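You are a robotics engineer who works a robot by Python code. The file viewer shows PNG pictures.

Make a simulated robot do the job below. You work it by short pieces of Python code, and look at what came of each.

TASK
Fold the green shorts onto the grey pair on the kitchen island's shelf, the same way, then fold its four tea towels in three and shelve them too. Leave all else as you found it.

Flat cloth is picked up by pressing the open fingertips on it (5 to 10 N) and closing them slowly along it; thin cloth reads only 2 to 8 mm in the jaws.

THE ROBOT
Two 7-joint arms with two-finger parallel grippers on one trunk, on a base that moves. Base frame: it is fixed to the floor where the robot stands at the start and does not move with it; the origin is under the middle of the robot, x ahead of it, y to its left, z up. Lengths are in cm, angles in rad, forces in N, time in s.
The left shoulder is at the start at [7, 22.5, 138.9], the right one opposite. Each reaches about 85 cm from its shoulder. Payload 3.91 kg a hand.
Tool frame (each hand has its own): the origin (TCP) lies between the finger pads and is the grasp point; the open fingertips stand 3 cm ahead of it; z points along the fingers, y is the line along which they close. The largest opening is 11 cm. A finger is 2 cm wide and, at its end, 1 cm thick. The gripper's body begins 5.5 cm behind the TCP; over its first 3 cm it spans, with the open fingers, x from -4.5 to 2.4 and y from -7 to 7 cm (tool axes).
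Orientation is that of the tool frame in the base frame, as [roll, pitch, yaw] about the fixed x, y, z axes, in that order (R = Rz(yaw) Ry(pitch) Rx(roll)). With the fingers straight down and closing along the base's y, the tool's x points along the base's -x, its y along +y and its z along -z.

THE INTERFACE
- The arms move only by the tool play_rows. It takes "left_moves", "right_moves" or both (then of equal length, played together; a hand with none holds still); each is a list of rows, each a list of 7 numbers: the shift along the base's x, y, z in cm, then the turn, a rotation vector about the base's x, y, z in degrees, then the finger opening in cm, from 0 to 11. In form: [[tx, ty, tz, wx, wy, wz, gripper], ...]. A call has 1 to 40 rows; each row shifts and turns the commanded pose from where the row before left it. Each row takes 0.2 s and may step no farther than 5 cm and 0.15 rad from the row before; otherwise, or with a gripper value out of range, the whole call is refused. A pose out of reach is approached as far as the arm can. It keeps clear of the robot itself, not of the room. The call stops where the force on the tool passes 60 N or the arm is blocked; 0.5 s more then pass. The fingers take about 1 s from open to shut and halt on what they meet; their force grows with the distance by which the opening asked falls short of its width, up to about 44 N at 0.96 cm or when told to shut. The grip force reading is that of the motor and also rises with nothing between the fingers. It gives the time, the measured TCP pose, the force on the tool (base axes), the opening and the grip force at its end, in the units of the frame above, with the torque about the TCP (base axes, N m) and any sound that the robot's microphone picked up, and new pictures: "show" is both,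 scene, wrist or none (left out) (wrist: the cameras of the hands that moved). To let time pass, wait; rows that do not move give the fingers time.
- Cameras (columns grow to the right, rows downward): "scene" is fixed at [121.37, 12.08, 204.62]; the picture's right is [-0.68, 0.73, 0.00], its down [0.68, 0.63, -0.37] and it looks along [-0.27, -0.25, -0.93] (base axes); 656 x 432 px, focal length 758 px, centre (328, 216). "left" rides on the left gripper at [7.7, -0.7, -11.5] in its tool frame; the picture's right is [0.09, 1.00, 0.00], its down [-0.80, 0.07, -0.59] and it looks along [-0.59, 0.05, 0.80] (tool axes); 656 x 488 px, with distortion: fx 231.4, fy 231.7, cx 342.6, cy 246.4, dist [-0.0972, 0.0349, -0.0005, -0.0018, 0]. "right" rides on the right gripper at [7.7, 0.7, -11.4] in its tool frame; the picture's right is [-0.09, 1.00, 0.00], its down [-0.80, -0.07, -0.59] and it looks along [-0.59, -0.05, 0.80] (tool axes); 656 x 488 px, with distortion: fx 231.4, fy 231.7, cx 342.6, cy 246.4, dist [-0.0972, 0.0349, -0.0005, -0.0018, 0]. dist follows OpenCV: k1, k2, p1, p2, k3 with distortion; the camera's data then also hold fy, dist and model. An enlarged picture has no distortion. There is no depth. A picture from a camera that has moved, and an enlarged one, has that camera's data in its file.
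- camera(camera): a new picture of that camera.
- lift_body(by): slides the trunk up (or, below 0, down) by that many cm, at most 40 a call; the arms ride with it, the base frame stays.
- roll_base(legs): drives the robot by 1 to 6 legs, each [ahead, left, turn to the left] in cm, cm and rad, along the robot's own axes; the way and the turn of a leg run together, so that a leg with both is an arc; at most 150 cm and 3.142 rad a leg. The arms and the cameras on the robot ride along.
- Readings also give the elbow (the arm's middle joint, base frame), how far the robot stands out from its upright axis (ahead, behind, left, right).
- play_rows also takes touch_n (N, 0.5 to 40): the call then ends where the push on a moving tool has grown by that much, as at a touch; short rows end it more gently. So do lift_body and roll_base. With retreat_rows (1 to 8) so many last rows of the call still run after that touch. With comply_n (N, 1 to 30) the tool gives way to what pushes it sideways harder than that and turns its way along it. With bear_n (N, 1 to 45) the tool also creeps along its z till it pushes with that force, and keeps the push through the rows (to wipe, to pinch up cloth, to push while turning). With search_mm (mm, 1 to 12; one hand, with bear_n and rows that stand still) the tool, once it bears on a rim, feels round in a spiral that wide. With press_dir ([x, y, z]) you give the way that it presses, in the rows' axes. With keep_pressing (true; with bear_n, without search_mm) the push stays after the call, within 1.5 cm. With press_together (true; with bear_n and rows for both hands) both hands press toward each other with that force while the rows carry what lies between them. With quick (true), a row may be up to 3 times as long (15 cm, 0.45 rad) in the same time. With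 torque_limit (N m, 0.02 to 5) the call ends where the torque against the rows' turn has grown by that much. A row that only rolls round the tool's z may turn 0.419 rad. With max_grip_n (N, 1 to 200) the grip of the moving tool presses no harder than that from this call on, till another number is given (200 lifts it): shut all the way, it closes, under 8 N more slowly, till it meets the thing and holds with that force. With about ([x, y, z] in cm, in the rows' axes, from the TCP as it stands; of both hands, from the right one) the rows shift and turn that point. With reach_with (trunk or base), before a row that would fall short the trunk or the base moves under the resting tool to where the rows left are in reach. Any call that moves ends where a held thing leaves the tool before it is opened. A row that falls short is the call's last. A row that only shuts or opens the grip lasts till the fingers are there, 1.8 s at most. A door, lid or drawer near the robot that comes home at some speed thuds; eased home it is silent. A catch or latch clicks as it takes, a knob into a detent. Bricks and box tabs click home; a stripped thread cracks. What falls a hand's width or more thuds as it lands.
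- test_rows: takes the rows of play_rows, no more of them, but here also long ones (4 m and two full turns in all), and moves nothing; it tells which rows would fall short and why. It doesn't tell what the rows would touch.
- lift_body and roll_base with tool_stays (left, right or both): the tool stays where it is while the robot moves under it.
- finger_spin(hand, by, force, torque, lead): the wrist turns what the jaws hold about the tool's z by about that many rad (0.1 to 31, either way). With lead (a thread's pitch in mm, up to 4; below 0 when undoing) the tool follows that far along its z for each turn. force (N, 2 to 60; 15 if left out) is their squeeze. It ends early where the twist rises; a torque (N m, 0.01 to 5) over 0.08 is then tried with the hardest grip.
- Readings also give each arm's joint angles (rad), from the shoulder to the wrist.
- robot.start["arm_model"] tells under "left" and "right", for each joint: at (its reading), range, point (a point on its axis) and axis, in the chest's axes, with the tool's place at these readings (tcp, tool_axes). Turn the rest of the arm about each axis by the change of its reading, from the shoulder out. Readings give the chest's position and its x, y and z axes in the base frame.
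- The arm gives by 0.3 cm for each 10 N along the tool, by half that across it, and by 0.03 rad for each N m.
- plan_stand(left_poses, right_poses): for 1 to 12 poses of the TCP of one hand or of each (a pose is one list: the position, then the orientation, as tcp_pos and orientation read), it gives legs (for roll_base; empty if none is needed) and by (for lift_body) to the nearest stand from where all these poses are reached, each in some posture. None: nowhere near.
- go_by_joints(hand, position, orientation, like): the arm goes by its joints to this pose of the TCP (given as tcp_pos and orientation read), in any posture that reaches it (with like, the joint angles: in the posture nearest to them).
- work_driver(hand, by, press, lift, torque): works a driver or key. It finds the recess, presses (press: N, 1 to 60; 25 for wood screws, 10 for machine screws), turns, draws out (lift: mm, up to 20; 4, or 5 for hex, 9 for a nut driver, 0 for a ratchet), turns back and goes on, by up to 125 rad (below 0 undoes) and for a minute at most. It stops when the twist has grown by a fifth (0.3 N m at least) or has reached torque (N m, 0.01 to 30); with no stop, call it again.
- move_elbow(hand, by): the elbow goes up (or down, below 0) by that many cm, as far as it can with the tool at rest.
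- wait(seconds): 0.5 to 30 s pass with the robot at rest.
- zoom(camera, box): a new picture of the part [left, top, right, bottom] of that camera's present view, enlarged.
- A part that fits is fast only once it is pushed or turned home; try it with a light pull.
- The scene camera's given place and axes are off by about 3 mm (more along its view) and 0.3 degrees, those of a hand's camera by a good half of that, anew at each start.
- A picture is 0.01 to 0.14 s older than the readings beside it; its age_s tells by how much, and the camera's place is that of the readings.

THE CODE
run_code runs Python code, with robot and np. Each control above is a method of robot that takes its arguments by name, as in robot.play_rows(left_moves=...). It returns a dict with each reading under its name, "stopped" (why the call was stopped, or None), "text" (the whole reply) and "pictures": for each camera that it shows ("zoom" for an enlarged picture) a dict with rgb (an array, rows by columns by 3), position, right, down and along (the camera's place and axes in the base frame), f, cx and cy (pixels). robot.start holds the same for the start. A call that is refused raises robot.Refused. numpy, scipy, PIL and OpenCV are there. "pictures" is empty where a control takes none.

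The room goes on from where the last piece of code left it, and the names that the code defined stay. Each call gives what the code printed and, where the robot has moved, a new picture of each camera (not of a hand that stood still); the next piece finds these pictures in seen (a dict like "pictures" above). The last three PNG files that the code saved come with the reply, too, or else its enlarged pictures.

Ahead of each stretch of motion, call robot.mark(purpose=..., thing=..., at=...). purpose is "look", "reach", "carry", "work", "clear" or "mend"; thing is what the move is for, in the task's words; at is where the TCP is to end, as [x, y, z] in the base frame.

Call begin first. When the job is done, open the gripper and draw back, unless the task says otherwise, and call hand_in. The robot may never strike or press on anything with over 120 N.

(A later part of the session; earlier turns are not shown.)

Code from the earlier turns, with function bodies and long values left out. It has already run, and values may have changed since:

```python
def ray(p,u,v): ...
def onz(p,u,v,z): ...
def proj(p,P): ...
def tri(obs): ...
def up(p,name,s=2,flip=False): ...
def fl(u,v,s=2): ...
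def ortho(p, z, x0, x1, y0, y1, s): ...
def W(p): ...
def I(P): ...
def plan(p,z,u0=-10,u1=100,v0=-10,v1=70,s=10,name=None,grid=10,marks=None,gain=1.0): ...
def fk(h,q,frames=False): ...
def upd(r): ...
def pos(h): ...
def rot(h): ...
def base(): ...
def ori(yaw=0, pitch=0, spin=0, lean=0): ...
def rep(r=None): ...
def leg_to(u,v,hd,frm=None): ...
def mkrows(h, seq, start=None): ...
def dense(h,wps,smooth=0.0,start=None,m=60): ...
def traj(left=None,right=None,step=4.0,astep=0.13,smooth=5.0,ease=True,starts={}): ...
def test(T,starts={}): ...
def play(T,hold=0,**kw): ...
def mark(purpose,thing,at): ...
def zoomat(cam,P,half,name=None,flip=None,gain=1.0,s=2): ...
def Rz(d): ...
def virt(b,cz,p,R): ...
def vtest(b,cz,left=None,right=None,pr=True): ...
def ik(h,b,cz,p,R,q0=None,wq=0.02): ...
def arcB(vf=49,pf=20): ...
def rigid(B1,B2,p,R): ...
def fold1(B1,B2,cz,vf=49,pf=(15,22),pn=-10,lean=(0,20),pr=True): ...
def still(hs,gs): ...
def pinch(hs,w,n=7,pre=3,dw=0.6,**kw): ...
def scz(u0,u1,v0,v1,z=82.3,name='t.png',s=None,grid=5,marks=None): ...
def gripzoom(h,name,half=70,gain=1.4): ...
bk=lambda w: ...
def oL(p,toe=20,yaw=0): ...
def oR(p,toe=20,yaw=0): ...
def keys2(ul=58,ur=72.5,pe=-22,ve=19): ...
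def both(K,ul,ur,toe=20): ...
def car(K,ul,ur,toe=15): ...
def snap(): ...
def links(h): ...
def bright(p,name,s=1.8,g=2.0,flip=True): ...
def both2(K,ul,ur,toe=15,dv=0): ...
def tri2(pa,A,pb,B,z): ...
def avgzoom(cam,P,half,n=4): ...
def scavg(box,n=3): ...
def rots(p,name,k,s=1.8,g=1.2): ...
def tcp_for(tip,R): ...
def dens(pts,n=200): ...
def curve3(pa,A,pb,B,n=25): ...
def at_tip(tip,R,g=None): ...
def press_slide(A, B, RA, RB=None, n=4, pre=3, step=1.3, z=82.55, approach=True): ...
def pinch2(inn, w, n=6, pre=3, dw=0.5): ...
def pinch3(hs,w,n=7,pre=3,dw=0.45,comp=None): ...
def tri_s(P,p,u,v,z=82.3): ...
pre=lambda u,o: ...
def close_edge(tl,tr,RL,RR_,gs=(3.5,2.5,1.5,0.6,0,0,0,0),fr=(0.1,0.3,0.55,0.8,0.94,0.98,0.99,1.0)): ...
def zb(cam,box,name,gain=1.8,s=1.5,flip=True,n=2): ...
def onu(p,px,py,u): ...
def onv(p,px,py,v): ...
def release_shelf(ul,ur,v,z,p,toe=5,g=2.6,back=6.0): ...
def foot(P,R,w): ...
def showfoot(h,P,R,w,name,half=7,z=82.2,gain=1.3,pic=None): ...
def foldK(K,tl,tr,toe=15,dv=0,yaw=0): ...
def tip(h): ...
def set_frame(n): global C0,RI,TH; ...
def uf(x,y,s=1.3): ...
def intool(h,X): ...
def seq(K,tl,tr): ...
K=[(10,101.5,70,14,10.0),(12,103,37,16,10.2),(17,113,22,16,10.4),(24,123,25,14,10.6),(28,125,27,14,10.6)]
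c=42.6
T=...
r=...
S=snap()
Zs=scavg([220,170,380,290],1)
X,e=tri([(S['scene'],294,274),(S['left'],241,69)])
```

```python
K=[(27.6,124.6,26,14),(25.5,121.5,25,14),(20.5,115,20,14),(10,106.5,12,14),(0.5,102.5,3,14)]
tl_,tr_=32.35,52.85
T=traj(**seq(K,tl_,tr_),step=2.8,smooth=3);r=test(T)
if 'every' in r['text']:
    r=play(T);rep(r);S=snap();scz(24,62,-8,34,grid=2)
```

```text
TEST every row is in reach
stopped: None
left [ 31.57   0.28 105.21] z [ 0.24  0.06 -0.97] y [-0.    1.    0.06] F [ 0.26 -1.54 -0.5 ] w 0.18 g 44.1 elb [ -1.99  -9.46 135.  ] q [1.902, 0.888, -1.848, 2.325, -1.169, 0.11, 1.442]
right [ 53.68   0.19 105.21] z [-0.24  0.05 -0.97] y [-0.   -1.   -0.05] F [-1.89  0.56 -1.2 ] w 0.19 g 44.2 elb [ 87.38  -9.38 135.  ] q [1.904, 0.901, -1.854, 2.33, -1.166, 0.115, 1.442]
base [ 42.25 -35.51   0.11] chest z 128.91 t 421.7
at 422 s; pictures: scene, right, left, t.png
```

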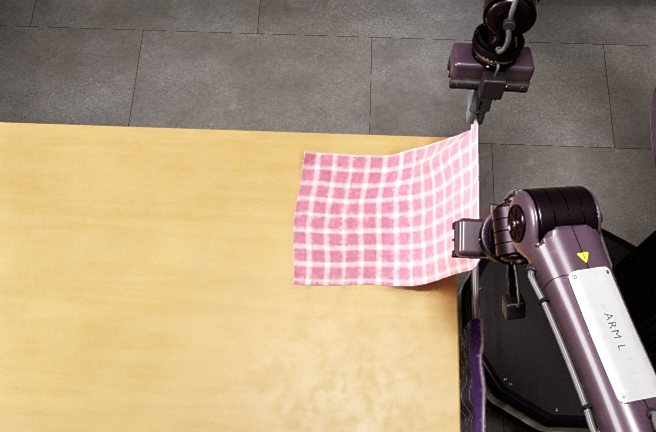

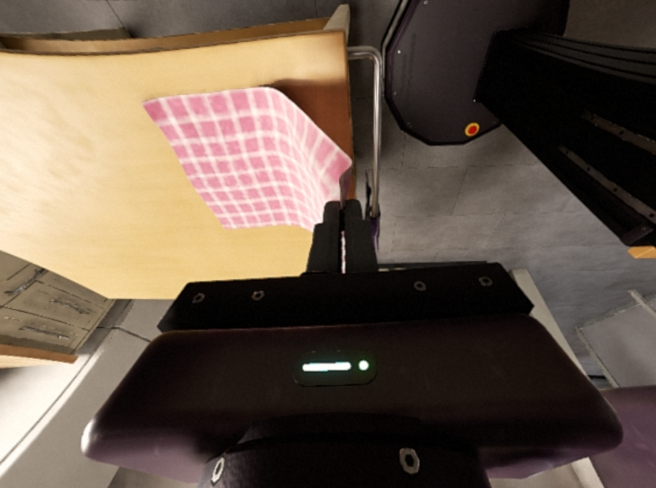

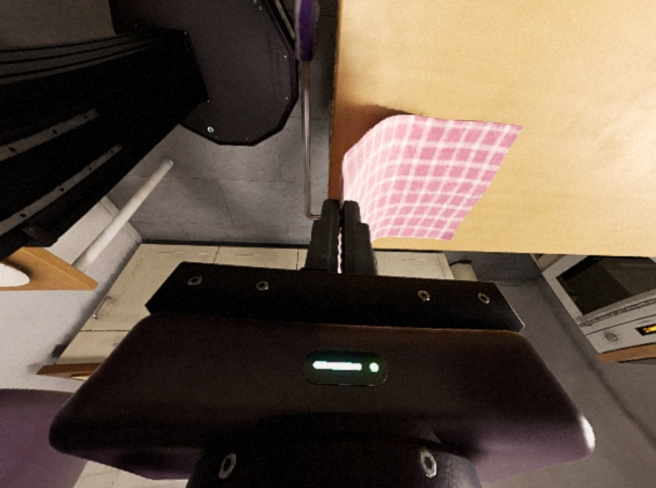

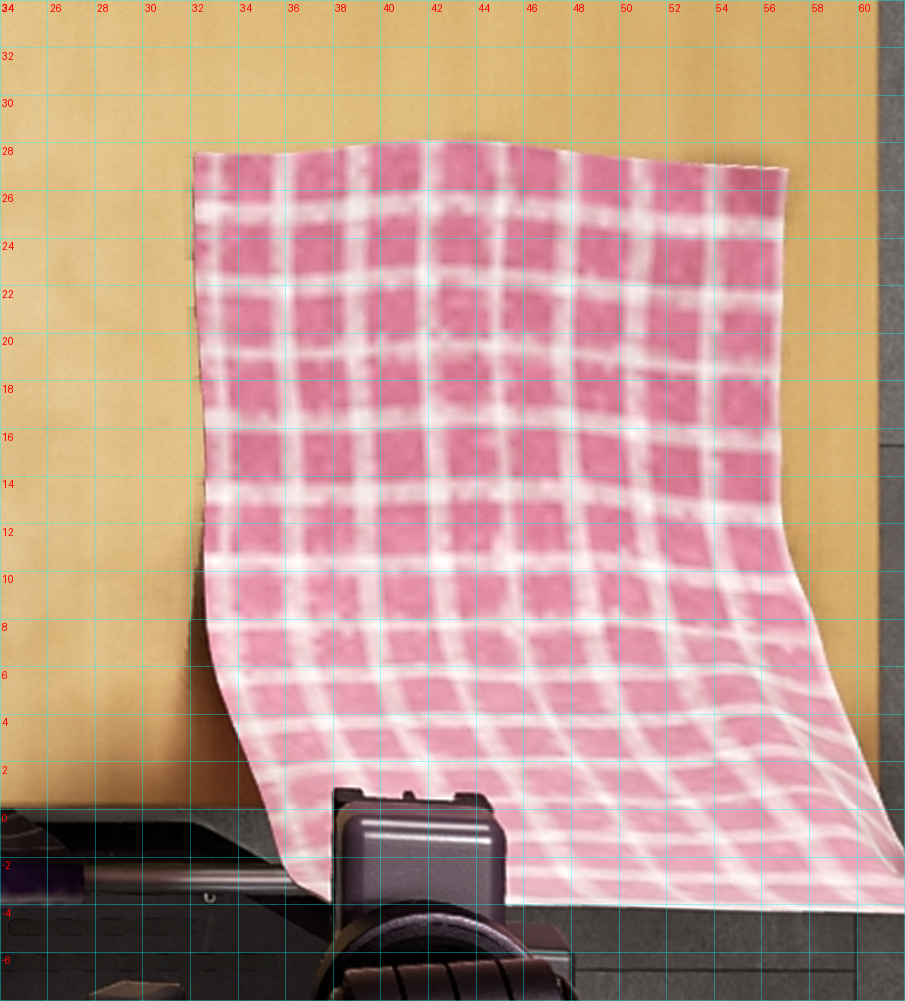

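```python
tl_,tr_=34.3,54.8
T=traj(**seq([(-1.7,102.5,1,14)],tl_,tr_),step=1.5);r=test(T)
if 'every' in r['text']:
    r=play(T);rep(r);S=snap();scz(24,62,-8,30,grid=2)
    vtest(base(),129,**seq([(-0.5,98.5,-5,14),(2.5,93,-15,14),(6.5,87.3,-28,14),(8.7,83.6,-36,14)],tl_,tr_))
```

```text
TEST every row is in reach
stopped: None
left [ 33.58  -1.8  105.47] z [ 0.24  0.01 -0.97] y [0.   1.   0.01] F [ 0.23 -0.19  0.7 ] w 0.18 g 44.0 elb [ -0.52  -8.21 135.8 ] q [1.918, 0.82, -1.843, 2.349, -1.15, 0.154, 1.539]
right [ 55.56  -1.75 105.43] z [-0.24  0.02 -0.97] y [-0.   -1.   -0.02] F [-0.95 -0.5  -1.5 ] w 0.19 g 44.0 elb [ 89.03 -11.45 135.  ] q [1.944, 0.983, -1.878, 2.391, -1.182, 0.164, 1.428]
base [ 42.25 -35.51   0.11] chest z 128.87 t 423.1
[ 42.25 -35.51   0.11] 129 every row is in reach
at 423 s; pictures: scene, right, left, t.png
```

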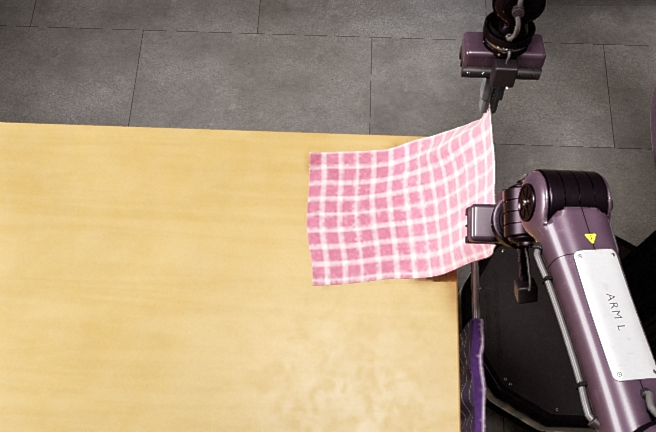

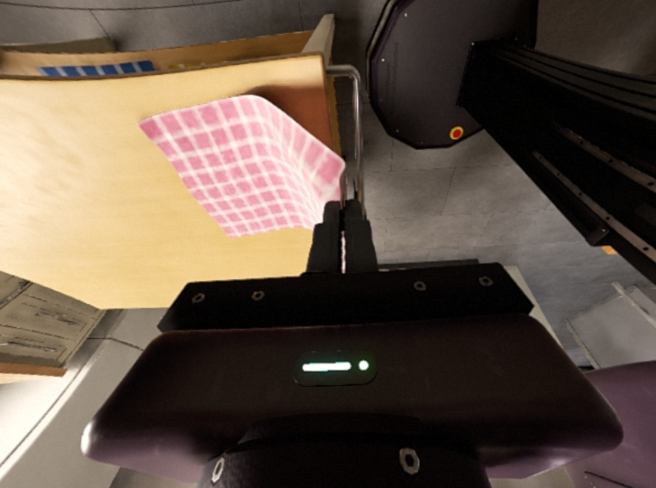

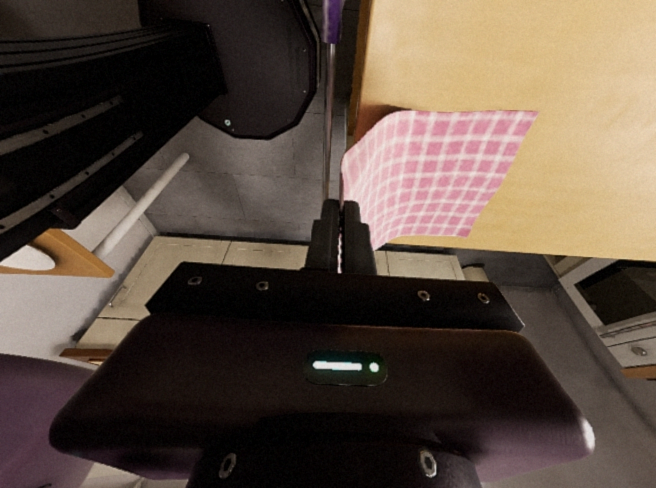

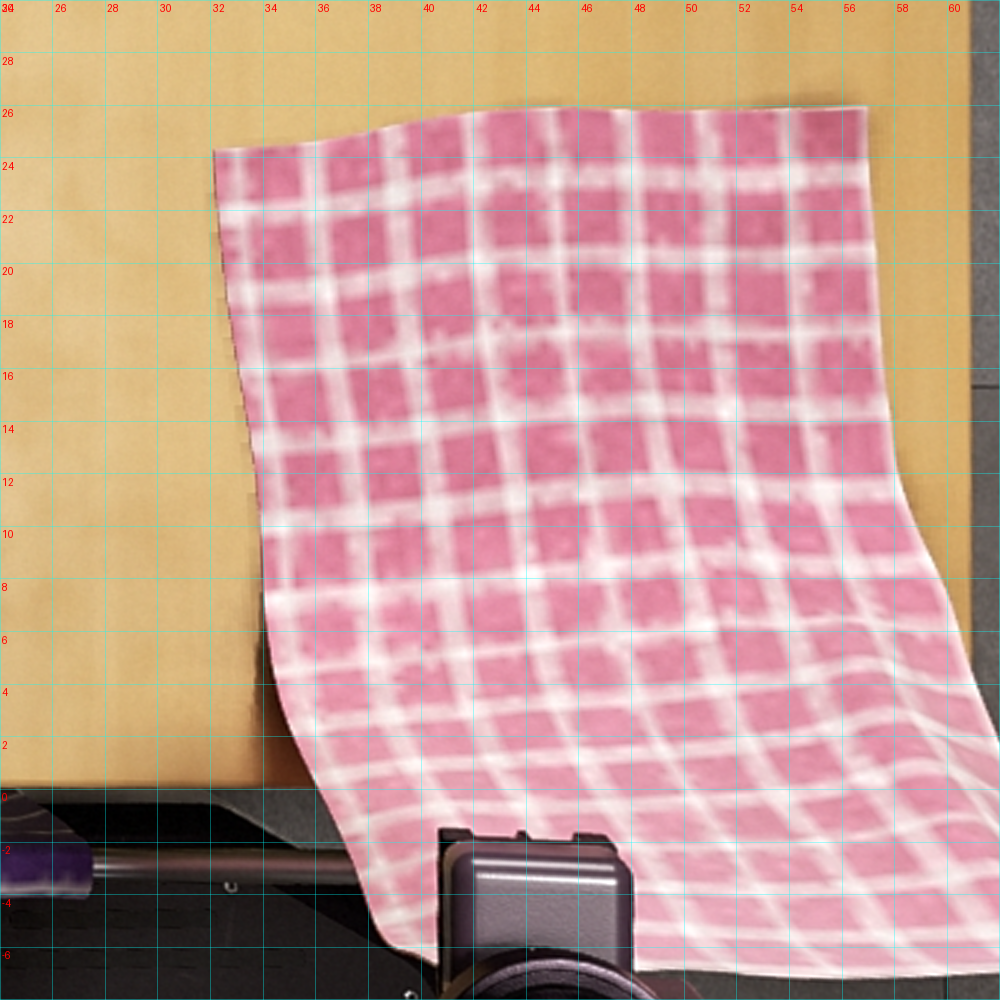

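```python
tl_,tr_=32.8,53.3
T=traj(**seq([(-1.9,102.5,1,14)],tl_,tr_),step=0.8)
r=play(T);S=snap();scz(24,62,-8,30,grid=2)
```

```text
at 425 s; pictures: scene, right, left, t.png
```

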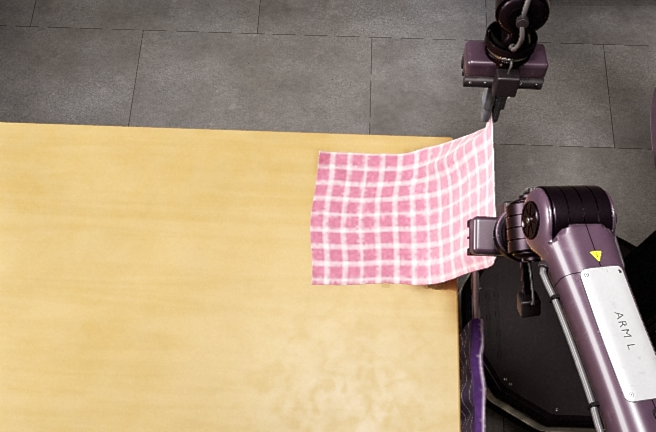

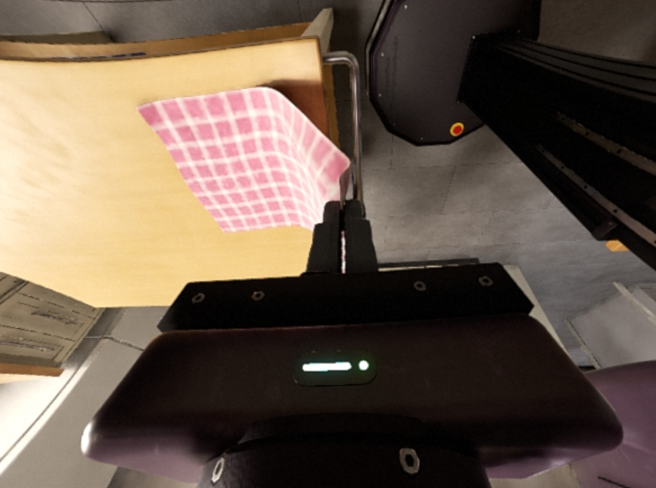

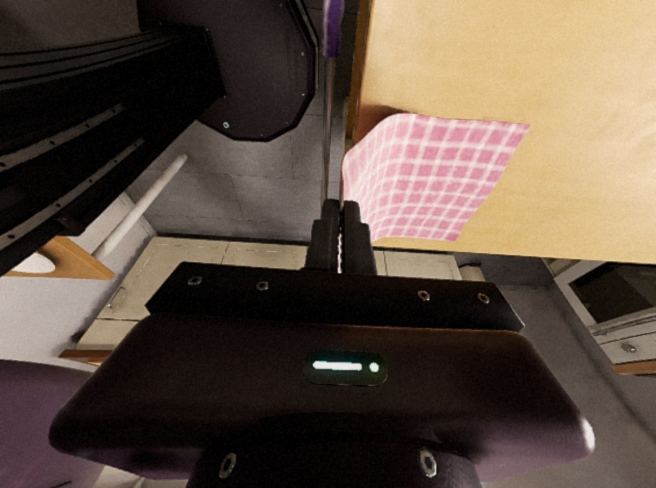

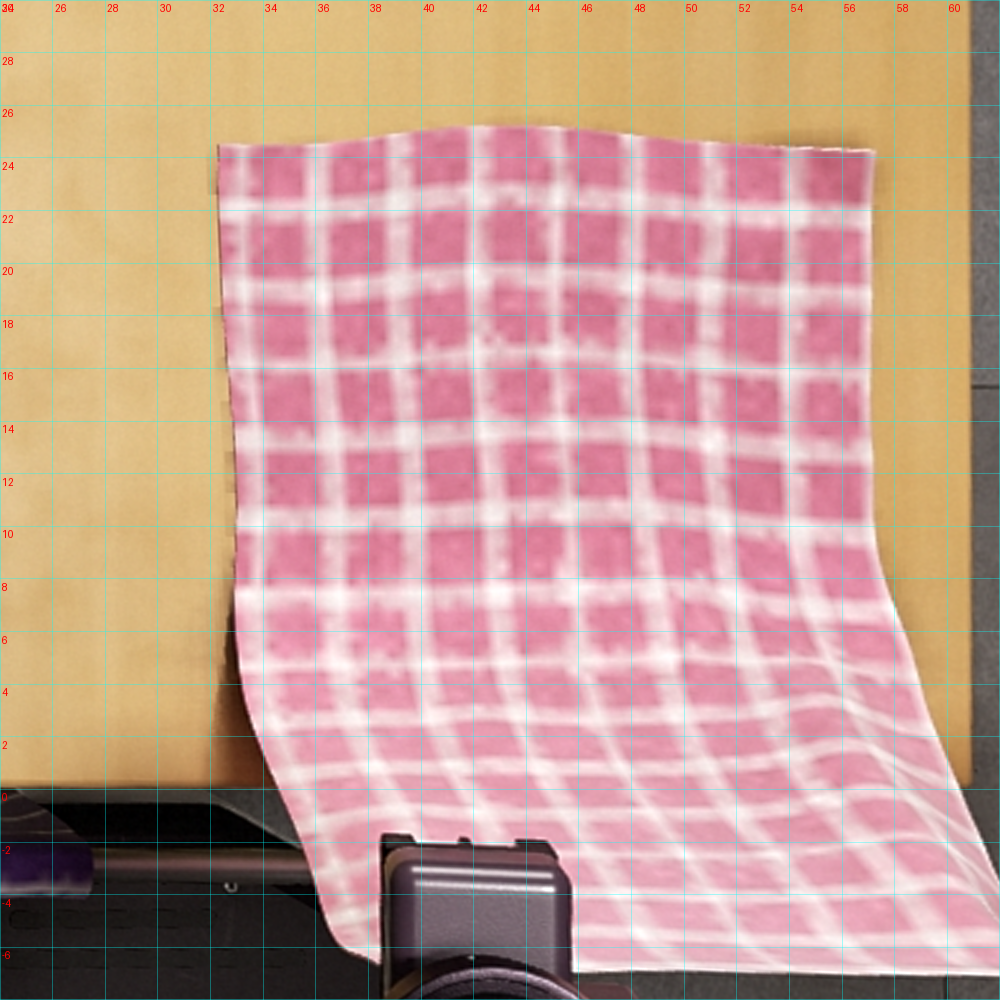

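```python
mark('work','pink tea towel',[33.5,10.3,86])
K=[(-0.8,98.5,-5,14,0.1),(2.3,93,-15,14,0.5),(6.3,87.3,-28,14,1.0),(8.6,83.6,-36,14,1.3)]
T=traj(left=[at_tip([tl_+d,v,z],oL(p,t),0) for v,z,p,t,d in K],right=[at_tip([tr_+d,v,z],oR(p,t),0) for v,z,p,t,d in K],step=2.6,smooth=3);r=test(T)
if 'every' in r['text']:
    r=play(T);rep(r);S=snap();scz(24,62,-8,30,grid=2)
    zb('left',[220,90,440,255],'a.png',1.5);zb('right',[245,90,465,255],'b.png',1.2)
```

```text
TEST every row is in reach
stopped: None
left [33.53 10.51 86.09] z [ 0.24 -0.57 -0.78] y [ 0.01  0.81 -0.59] F [1.02 0.58 5.5 ] w 0.18 g 43.7 elb [ 18.5    0.66 123.9 ] q [1.433, 0.103, -2.264, 0.859, -1.19, 0.958, 0.813]
right [55.36 10.41 85.89] z [-0.24 -0.57 -0.78] y [ 0.01 -0.81  0.59] F [2.07 0.73 0.1 ] w 0.19 g 44.4 elb [ 69.22   0.61 124.3 ] q [1.445, 0.19, -2.276, 0.911, -1.19, 0.939, 0.768]
base [ 42.26 -35.52   0.11] chest z 129.26 t 427.3
at 427 s; pictures: scene, right, left, t.png, a.png, b.png
```

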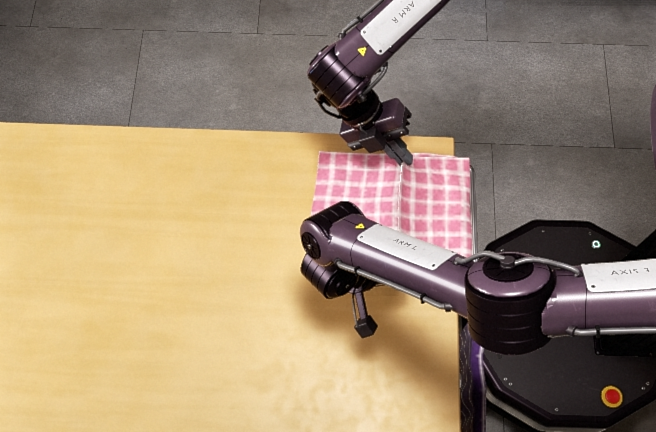

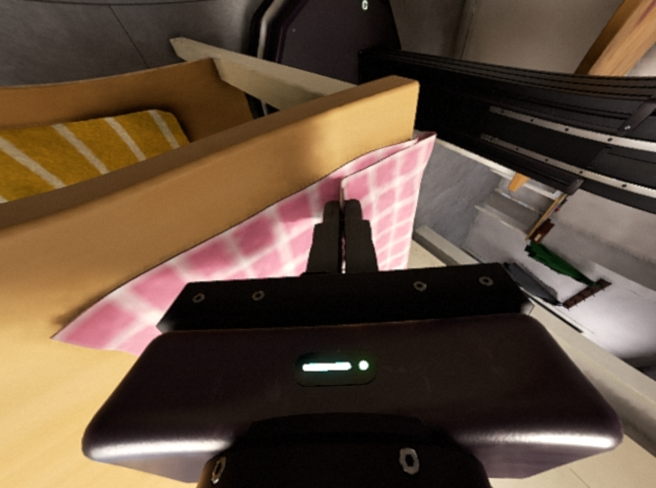

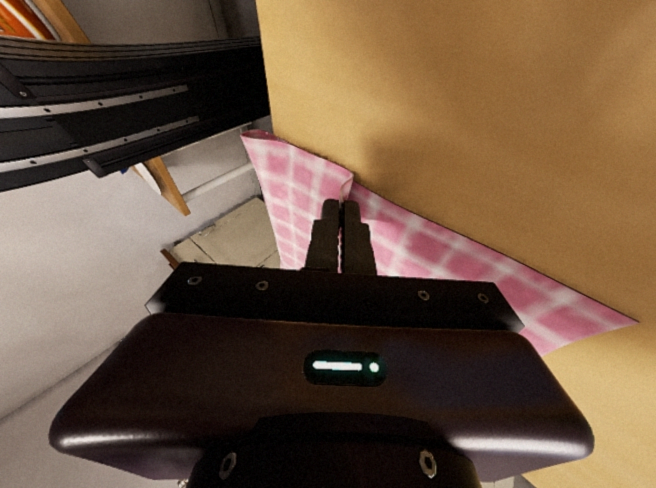

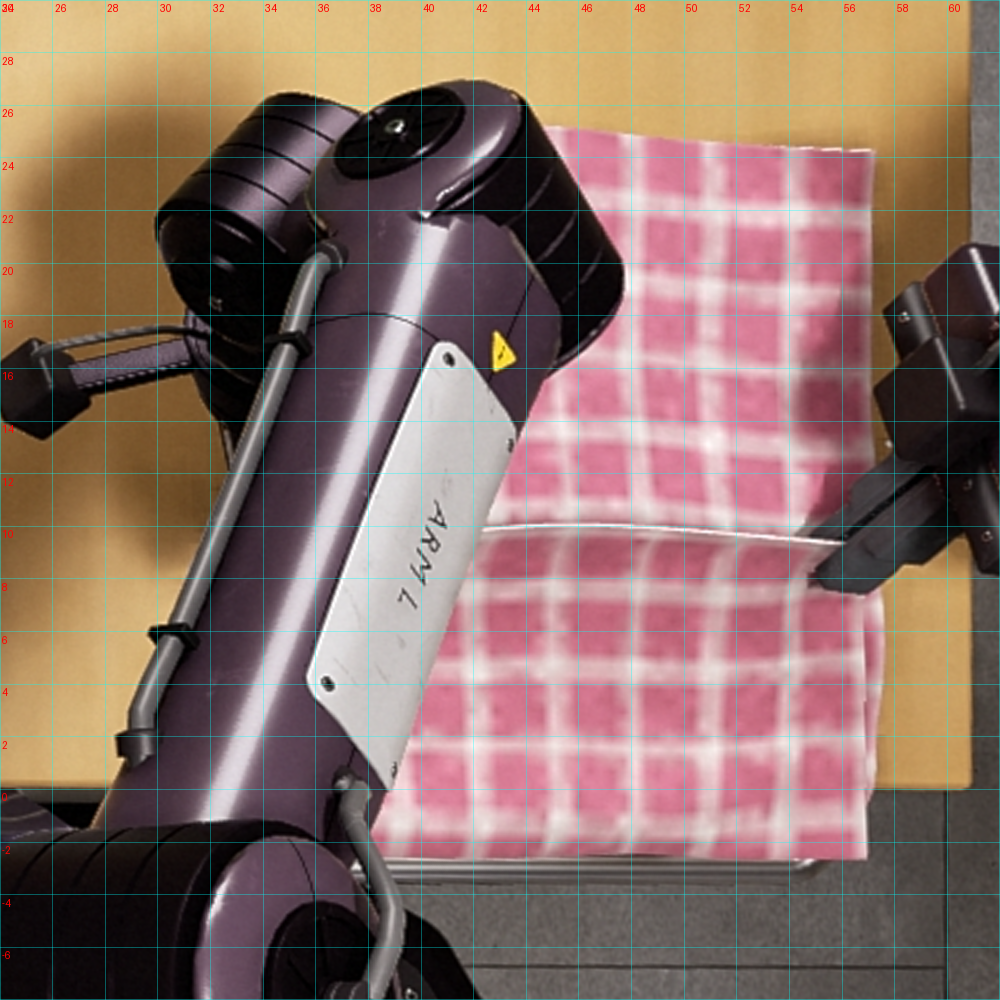

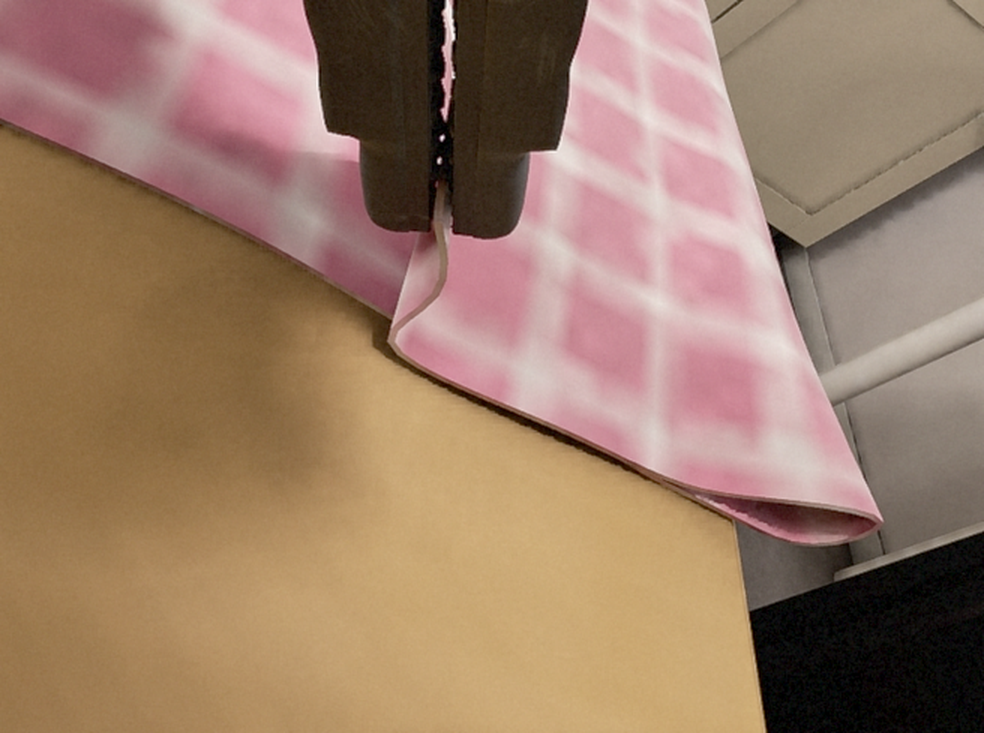

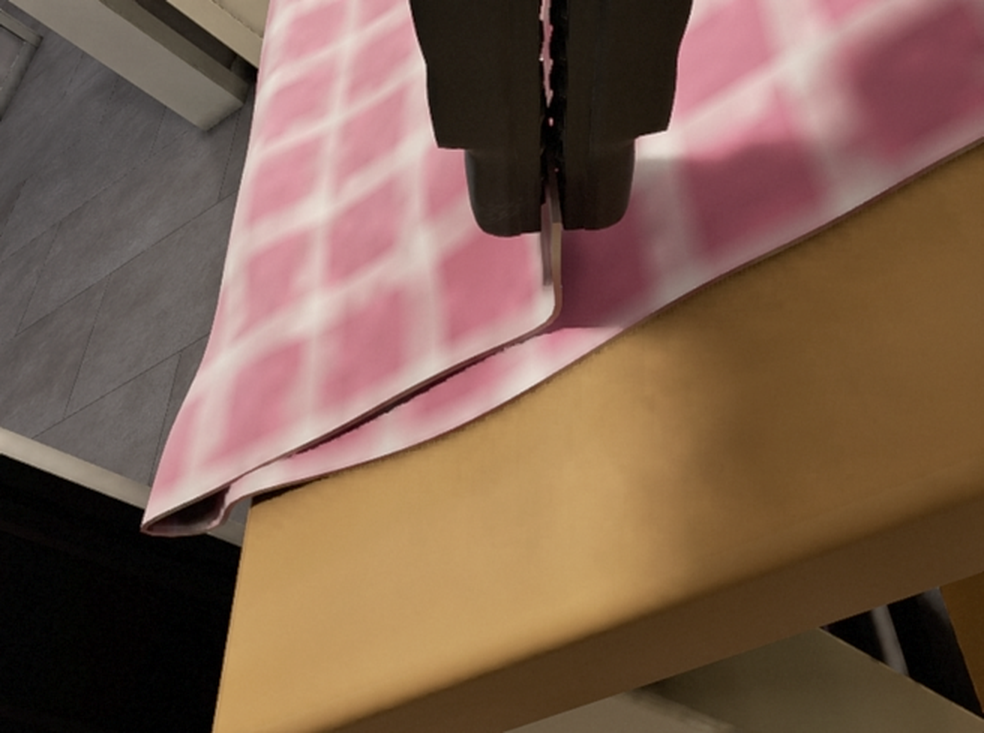

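```python
w=5.5
PL=np.array([34.3,22.05,82.45]);PR=np.array([55.2,21.9,82.45]);RL=oL(-0.5,2);RR_=oR(-0.4,2)
mark('reach','pink tea towel',tcp_for(PL,RL))
Krel=[(8.7,83.5,-36,0),(8.7,83.7,-36,1.2),(8.85,84.0,-36,2.4),(9.0,84.05,-36,2.6),(9.3,84.1,-36,2.6),(10.3,84.3,-35,2.6),(12,84.9,-31,2.8)]
F=foldK(Krel,34.45,54.95,14);T={h:list(F[h]) for h in F}
st={h:T[h][-1] for h in T}
T2=traj(left=[at_tip([34.4,17,86.3],oL(-14,7),4.5),at_tip(PL+[0,0,1.8],RL,w)],right=[at_tip([55.1,17,86.3],oR(-14,7),4.5),at_tip(PR+[0,0,1.8],RR_,w)],starts=st,step=3,ease=False)
T={h:T[h]+T2[h] for h in T};r=test(T)
if 'every' in r['text']:
    r=play(T);rep(r);print([np.degrees(np.arcsin(rot(h)[2,1])) for h in('left','right')]);S=snap();scz(24,62,-8,30,grid=2)
    showfoot('left',PL,RL,w,'a.png');showfoot('right',PR,RR_,w,'b.png')
```

```text
TEST every row is in reach
stopped: None
left [34.11 21.93 87.06] z [ 0.03 -0.01 -1.  ] y [-0.01  1.   -0.01] F [ 0.1  -0.35  1.5 ] w 5.51 g 0.2 elb [ 17.82   1.11 127.4 ] q [1.559, 0.127, -2.192, 1.03, -0.988, 0.312, 1.002]
right [55.18 21.87 87.33] z [-0.04 -0.01 -1.  ] y [-0.01 -1.    0.01] F [-0.81  0.43 -1.3 ] w 5.5 g 0.0 elb [ 70.83   0.81 128.2 ] q [1.583, 0.246, -2.197, 1.115, -0.972, 0.293, 0.96]
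base [ 42.25 -35.51   0.11] chest z 128.96 t 430.4
[np.float64(-0.4921298028427801), np.float64(0.3774998863792712)]
at 430 s; pictures: scene, right, left, t.png, a.png, b.png
```

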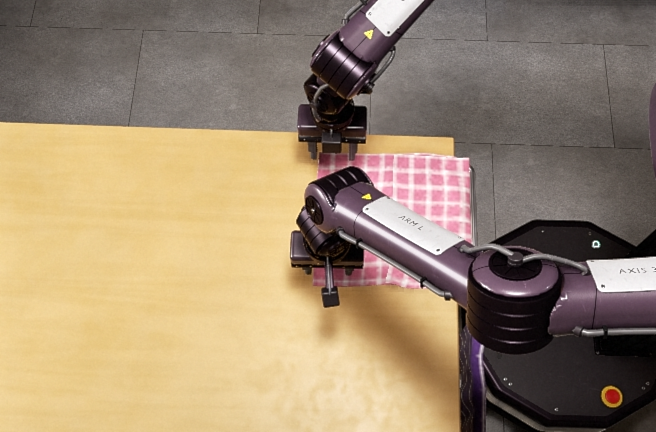

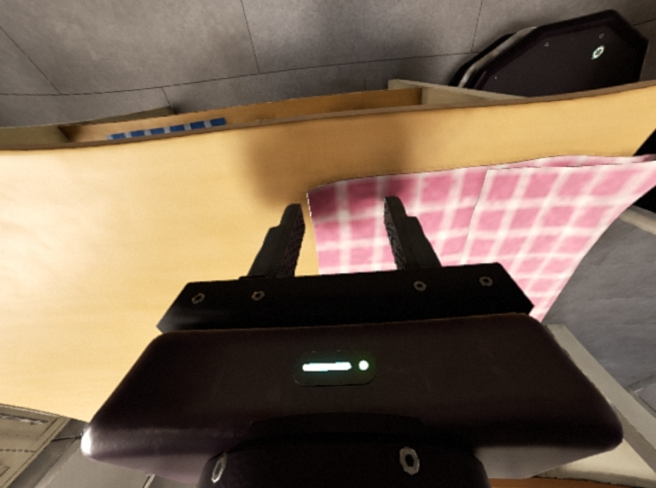

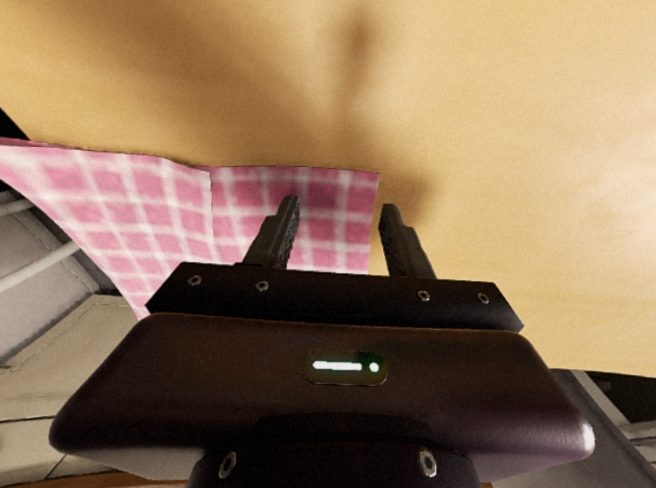

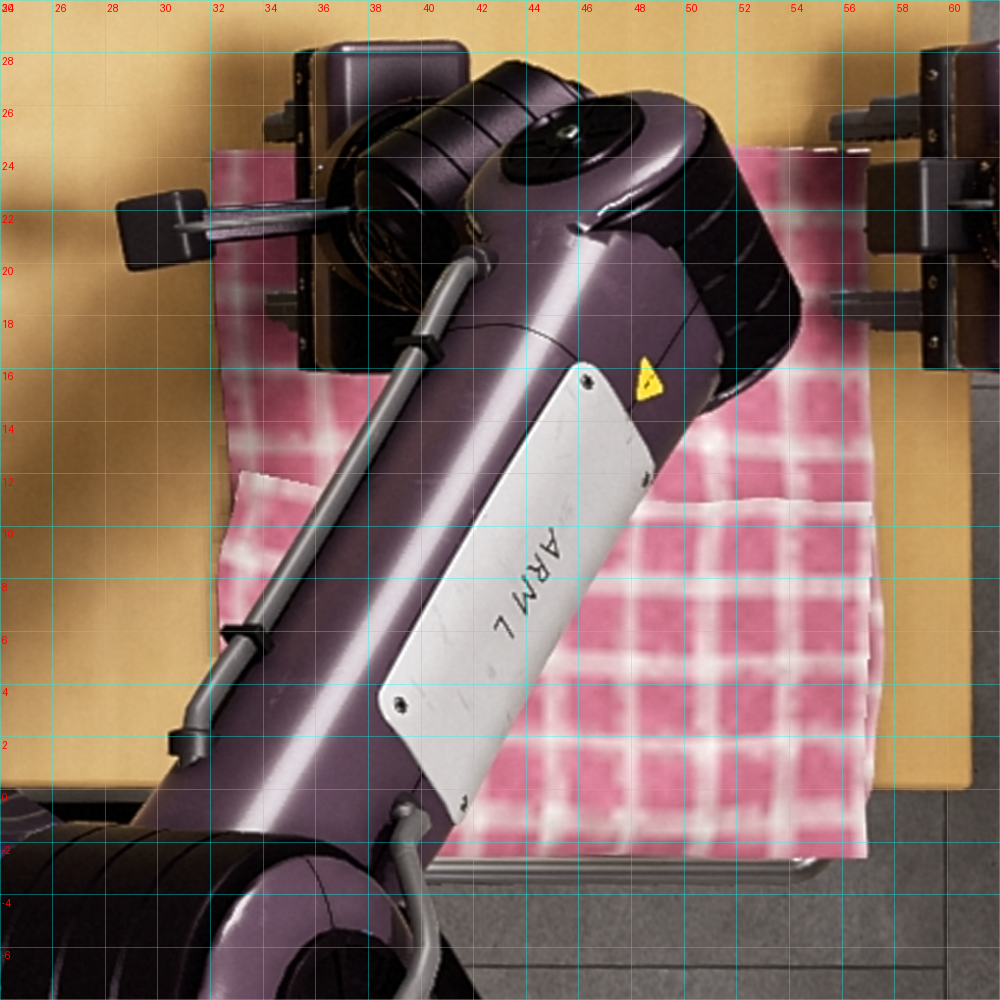

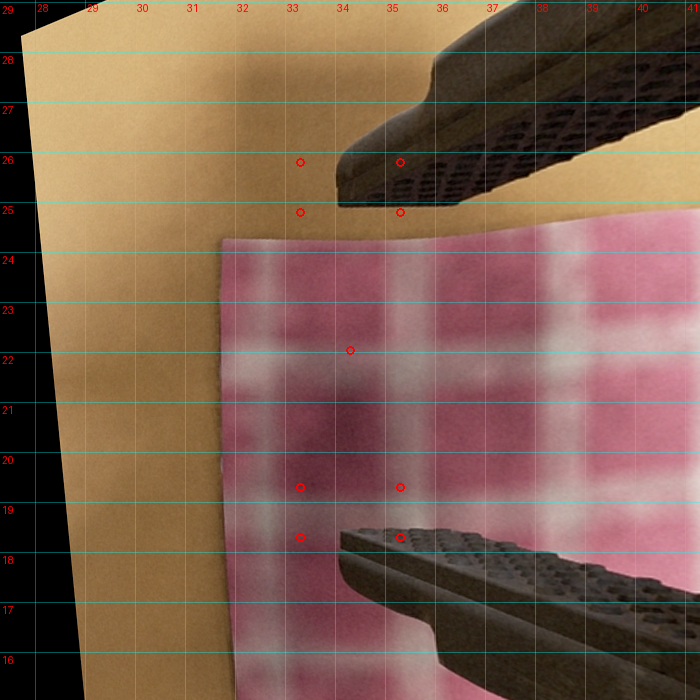

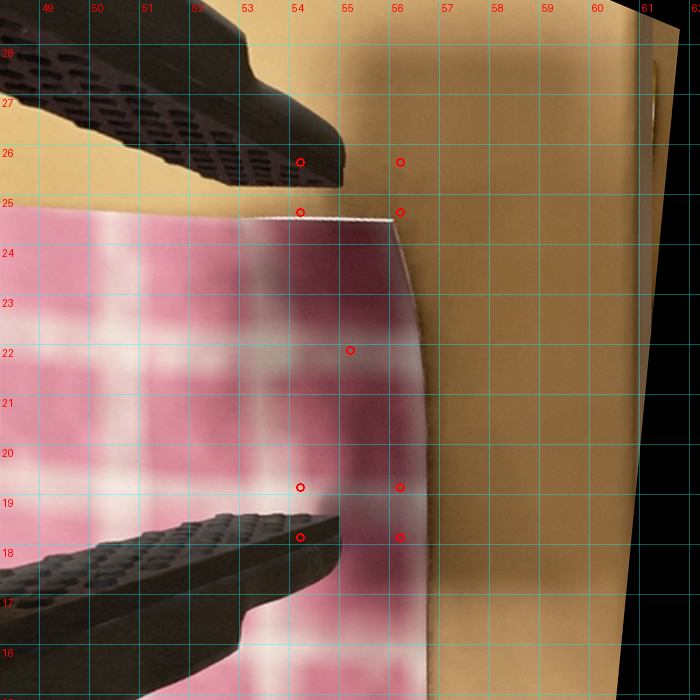

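```python
PL=np.array([33.75,21.85,82.45]);PR=np.array([54.8,22.1,82.45]);RL=oL(-0.55,2);RR_=oR(-0.55,2)
T=traj(left=[at_tip(PL,RL,w)],right=[at_tip(PR,RR_,w)],step=1.5)
play(T);print([np.degrees(np.arcsin(rot(h)[2,1])) for h in('left','right')],tip('left'),tip('right'))
r=pinch3(['left','right'],w,comp={'left':(0,-1.0),'right':(0,-1.0)});rep(r);print([np.degrees(np.arcsin(rot(h)[2,1])) for h in('left','right')])
zb('left',[272,140,412,245],'a.png',1.5);zb('right',[272,140,412,245],'b.png',1.3);scz(24,62,-8,30,grid=2)
```

```text
[np.float64(-0.49196736249524964), np.float64(0.4920212611745937)] [33.71 21.86 82.46] [54.87 22.1  82.41]
stopped: None
left [33.71 19.29 85.21] z [ 0.04 -0.01 -1.  ] y [-0.    1.   -0.01] F [0.42 0.96 8.3 ] w 0.24 g 39.4 elb [ 15.72   0.8  126.7 ] q [1.531, 0.199, -2.169, 1.15, -0.956, 0.22, 1.03]
right [54.92 19.6  85.18] z [-0.03 -0.01 -1.  ] y [ 0.   -1.    0.01] F [-2.72  2.06  5.2 ] w 0.28 g 43.6 elb [ 71.63   0.51 127.  ] q [1.543, 0.278, -2.185, 1.183, -0.949, 0.215, 0.981]
base [ 42.25 -35.51   0.11] chest z 128.97 t 435.4
[np.float64(-0.3201528615105739), np.float64(0.3202609838887224)]
at 435 s; pictures: scene, right, left, a.png, b.png, t.png
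```

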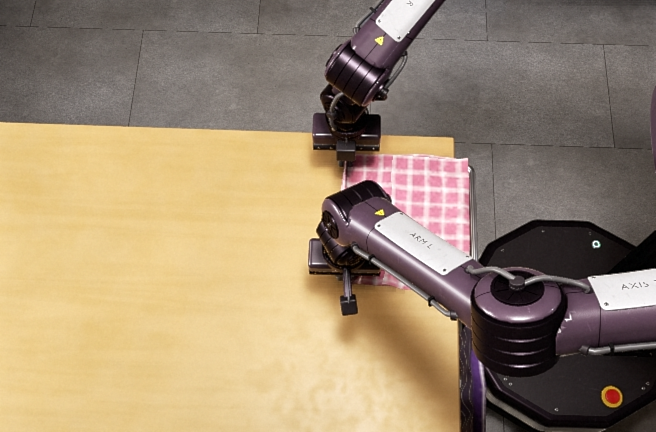

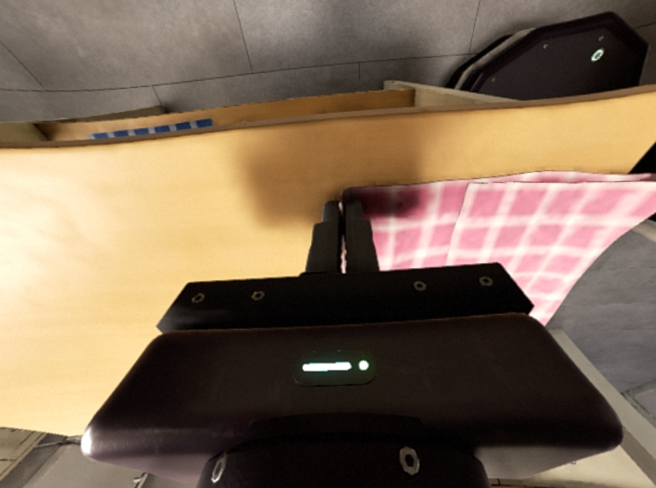

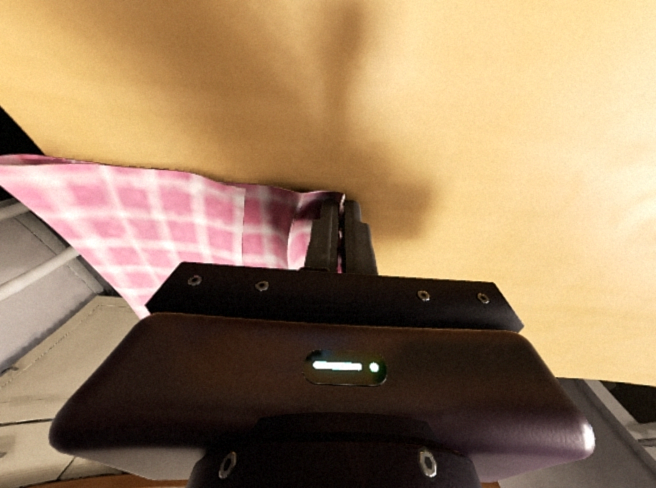

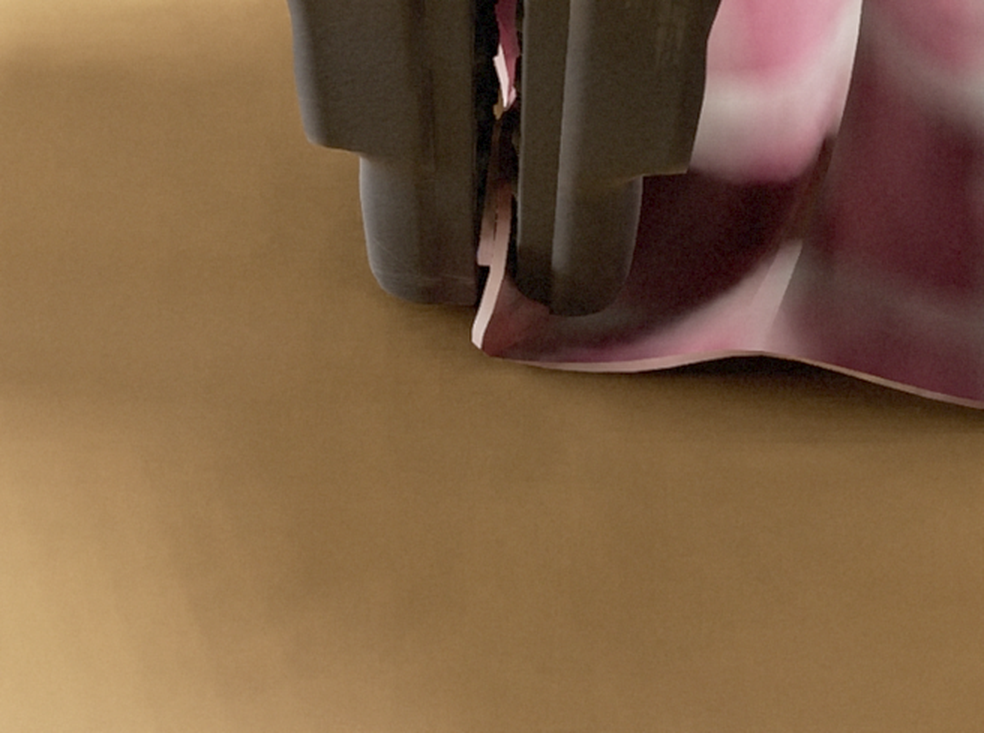

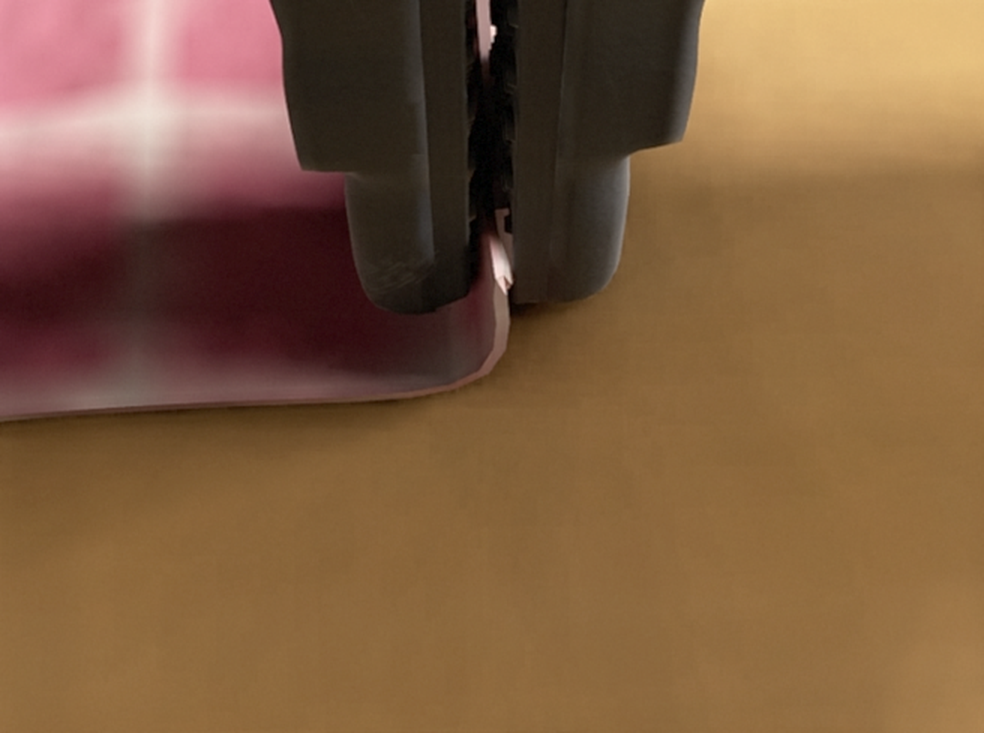

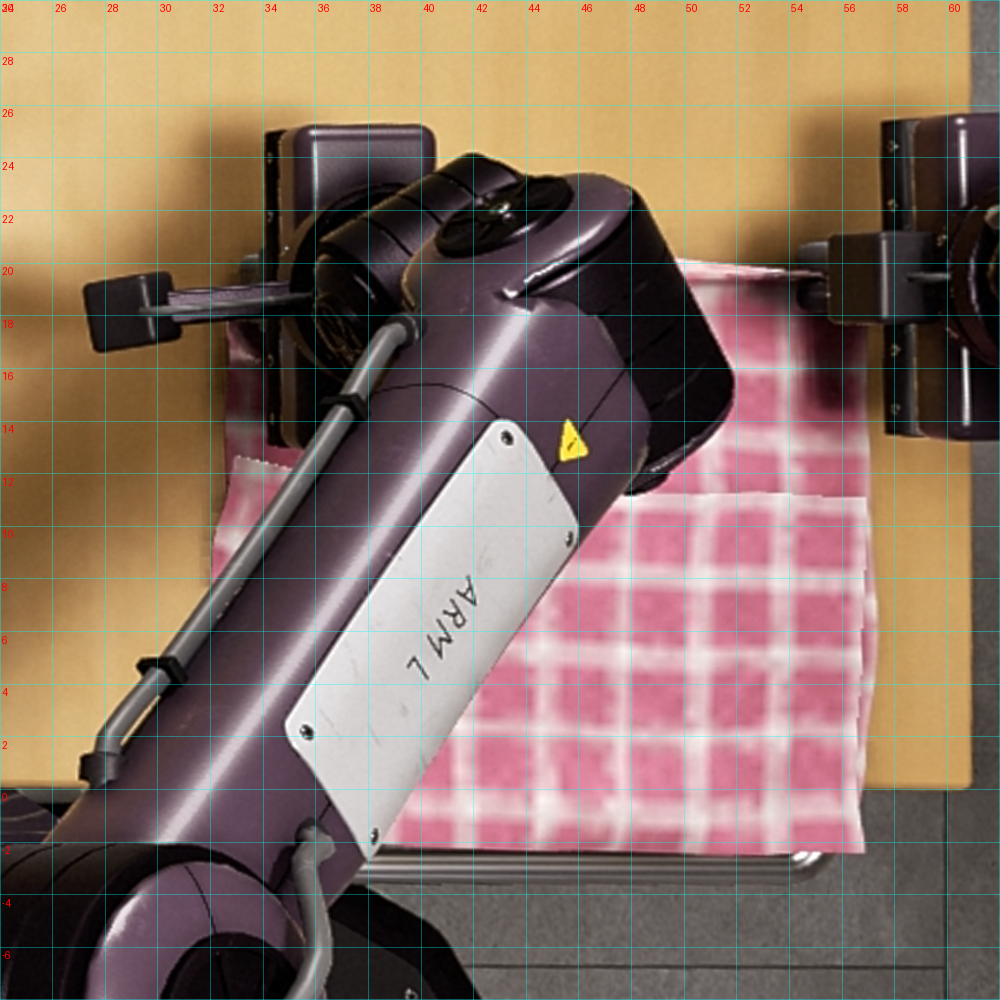

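```python
mark('work','pink tea towel',[34,0.2,85.6])
Kf=[(18.9,83.6,2,0),(16,87,12,0),(11,88.3,26,0),(5.6,86.6,40,0),(2.3,83.9,47,0)]
F=dict(left=[at_tip([33.8+0.2*k/4,v,z],oL(p,2+k),g) for k,(v,z,p,g) in enumerate(Kf)],right=[at_tip([54.8,v+0.2,z],oR(p,2+k),g) for k,(v,z,p,g) in enumerate(Kf)])
T=traj(**F,step=2.2,smooth=3);r=test(T)
if 'every' in r['text']:
    r=play(T);rep(r);S=snap();scz(24,62,-8,20,grid=2)
    zb('left',[240,90,460,255],'a.png',1.5);zb('right',[225,90,445,255],'b.png',1.2)
```

```text
TEST every row is in reach
stopped: None
left [33.63 -0.01 85.74] z [ 0.1   0.72 -0.68] y [-0.    0.69  0.73] F [-0.29 -3.57  0.5 ] w 0.24 g 39.1 elb [ 12.93   0.15 125.5 ] q [1.51, 0.274, -2.56, 2.135, -0.405, -1.34, 1.36]
right [55.22  0.12 85.49] z [-0.1   0.72 -0.68] y [-0.   -0.69 -0.73] F [-1.76  0.71 -0.7 ] w 0.28 g 43.9 elb [ 83.04  -7.38 117.6 ] q [1.152, 0.679, -2.555, 2.114, 1.075, -1.127, -0.304]
base [ 42.25 -35.51   0.11] chest z 128.9 t 438.4
at 439 s; pictures: scene, right, left, t.png, a.png, b.png
```

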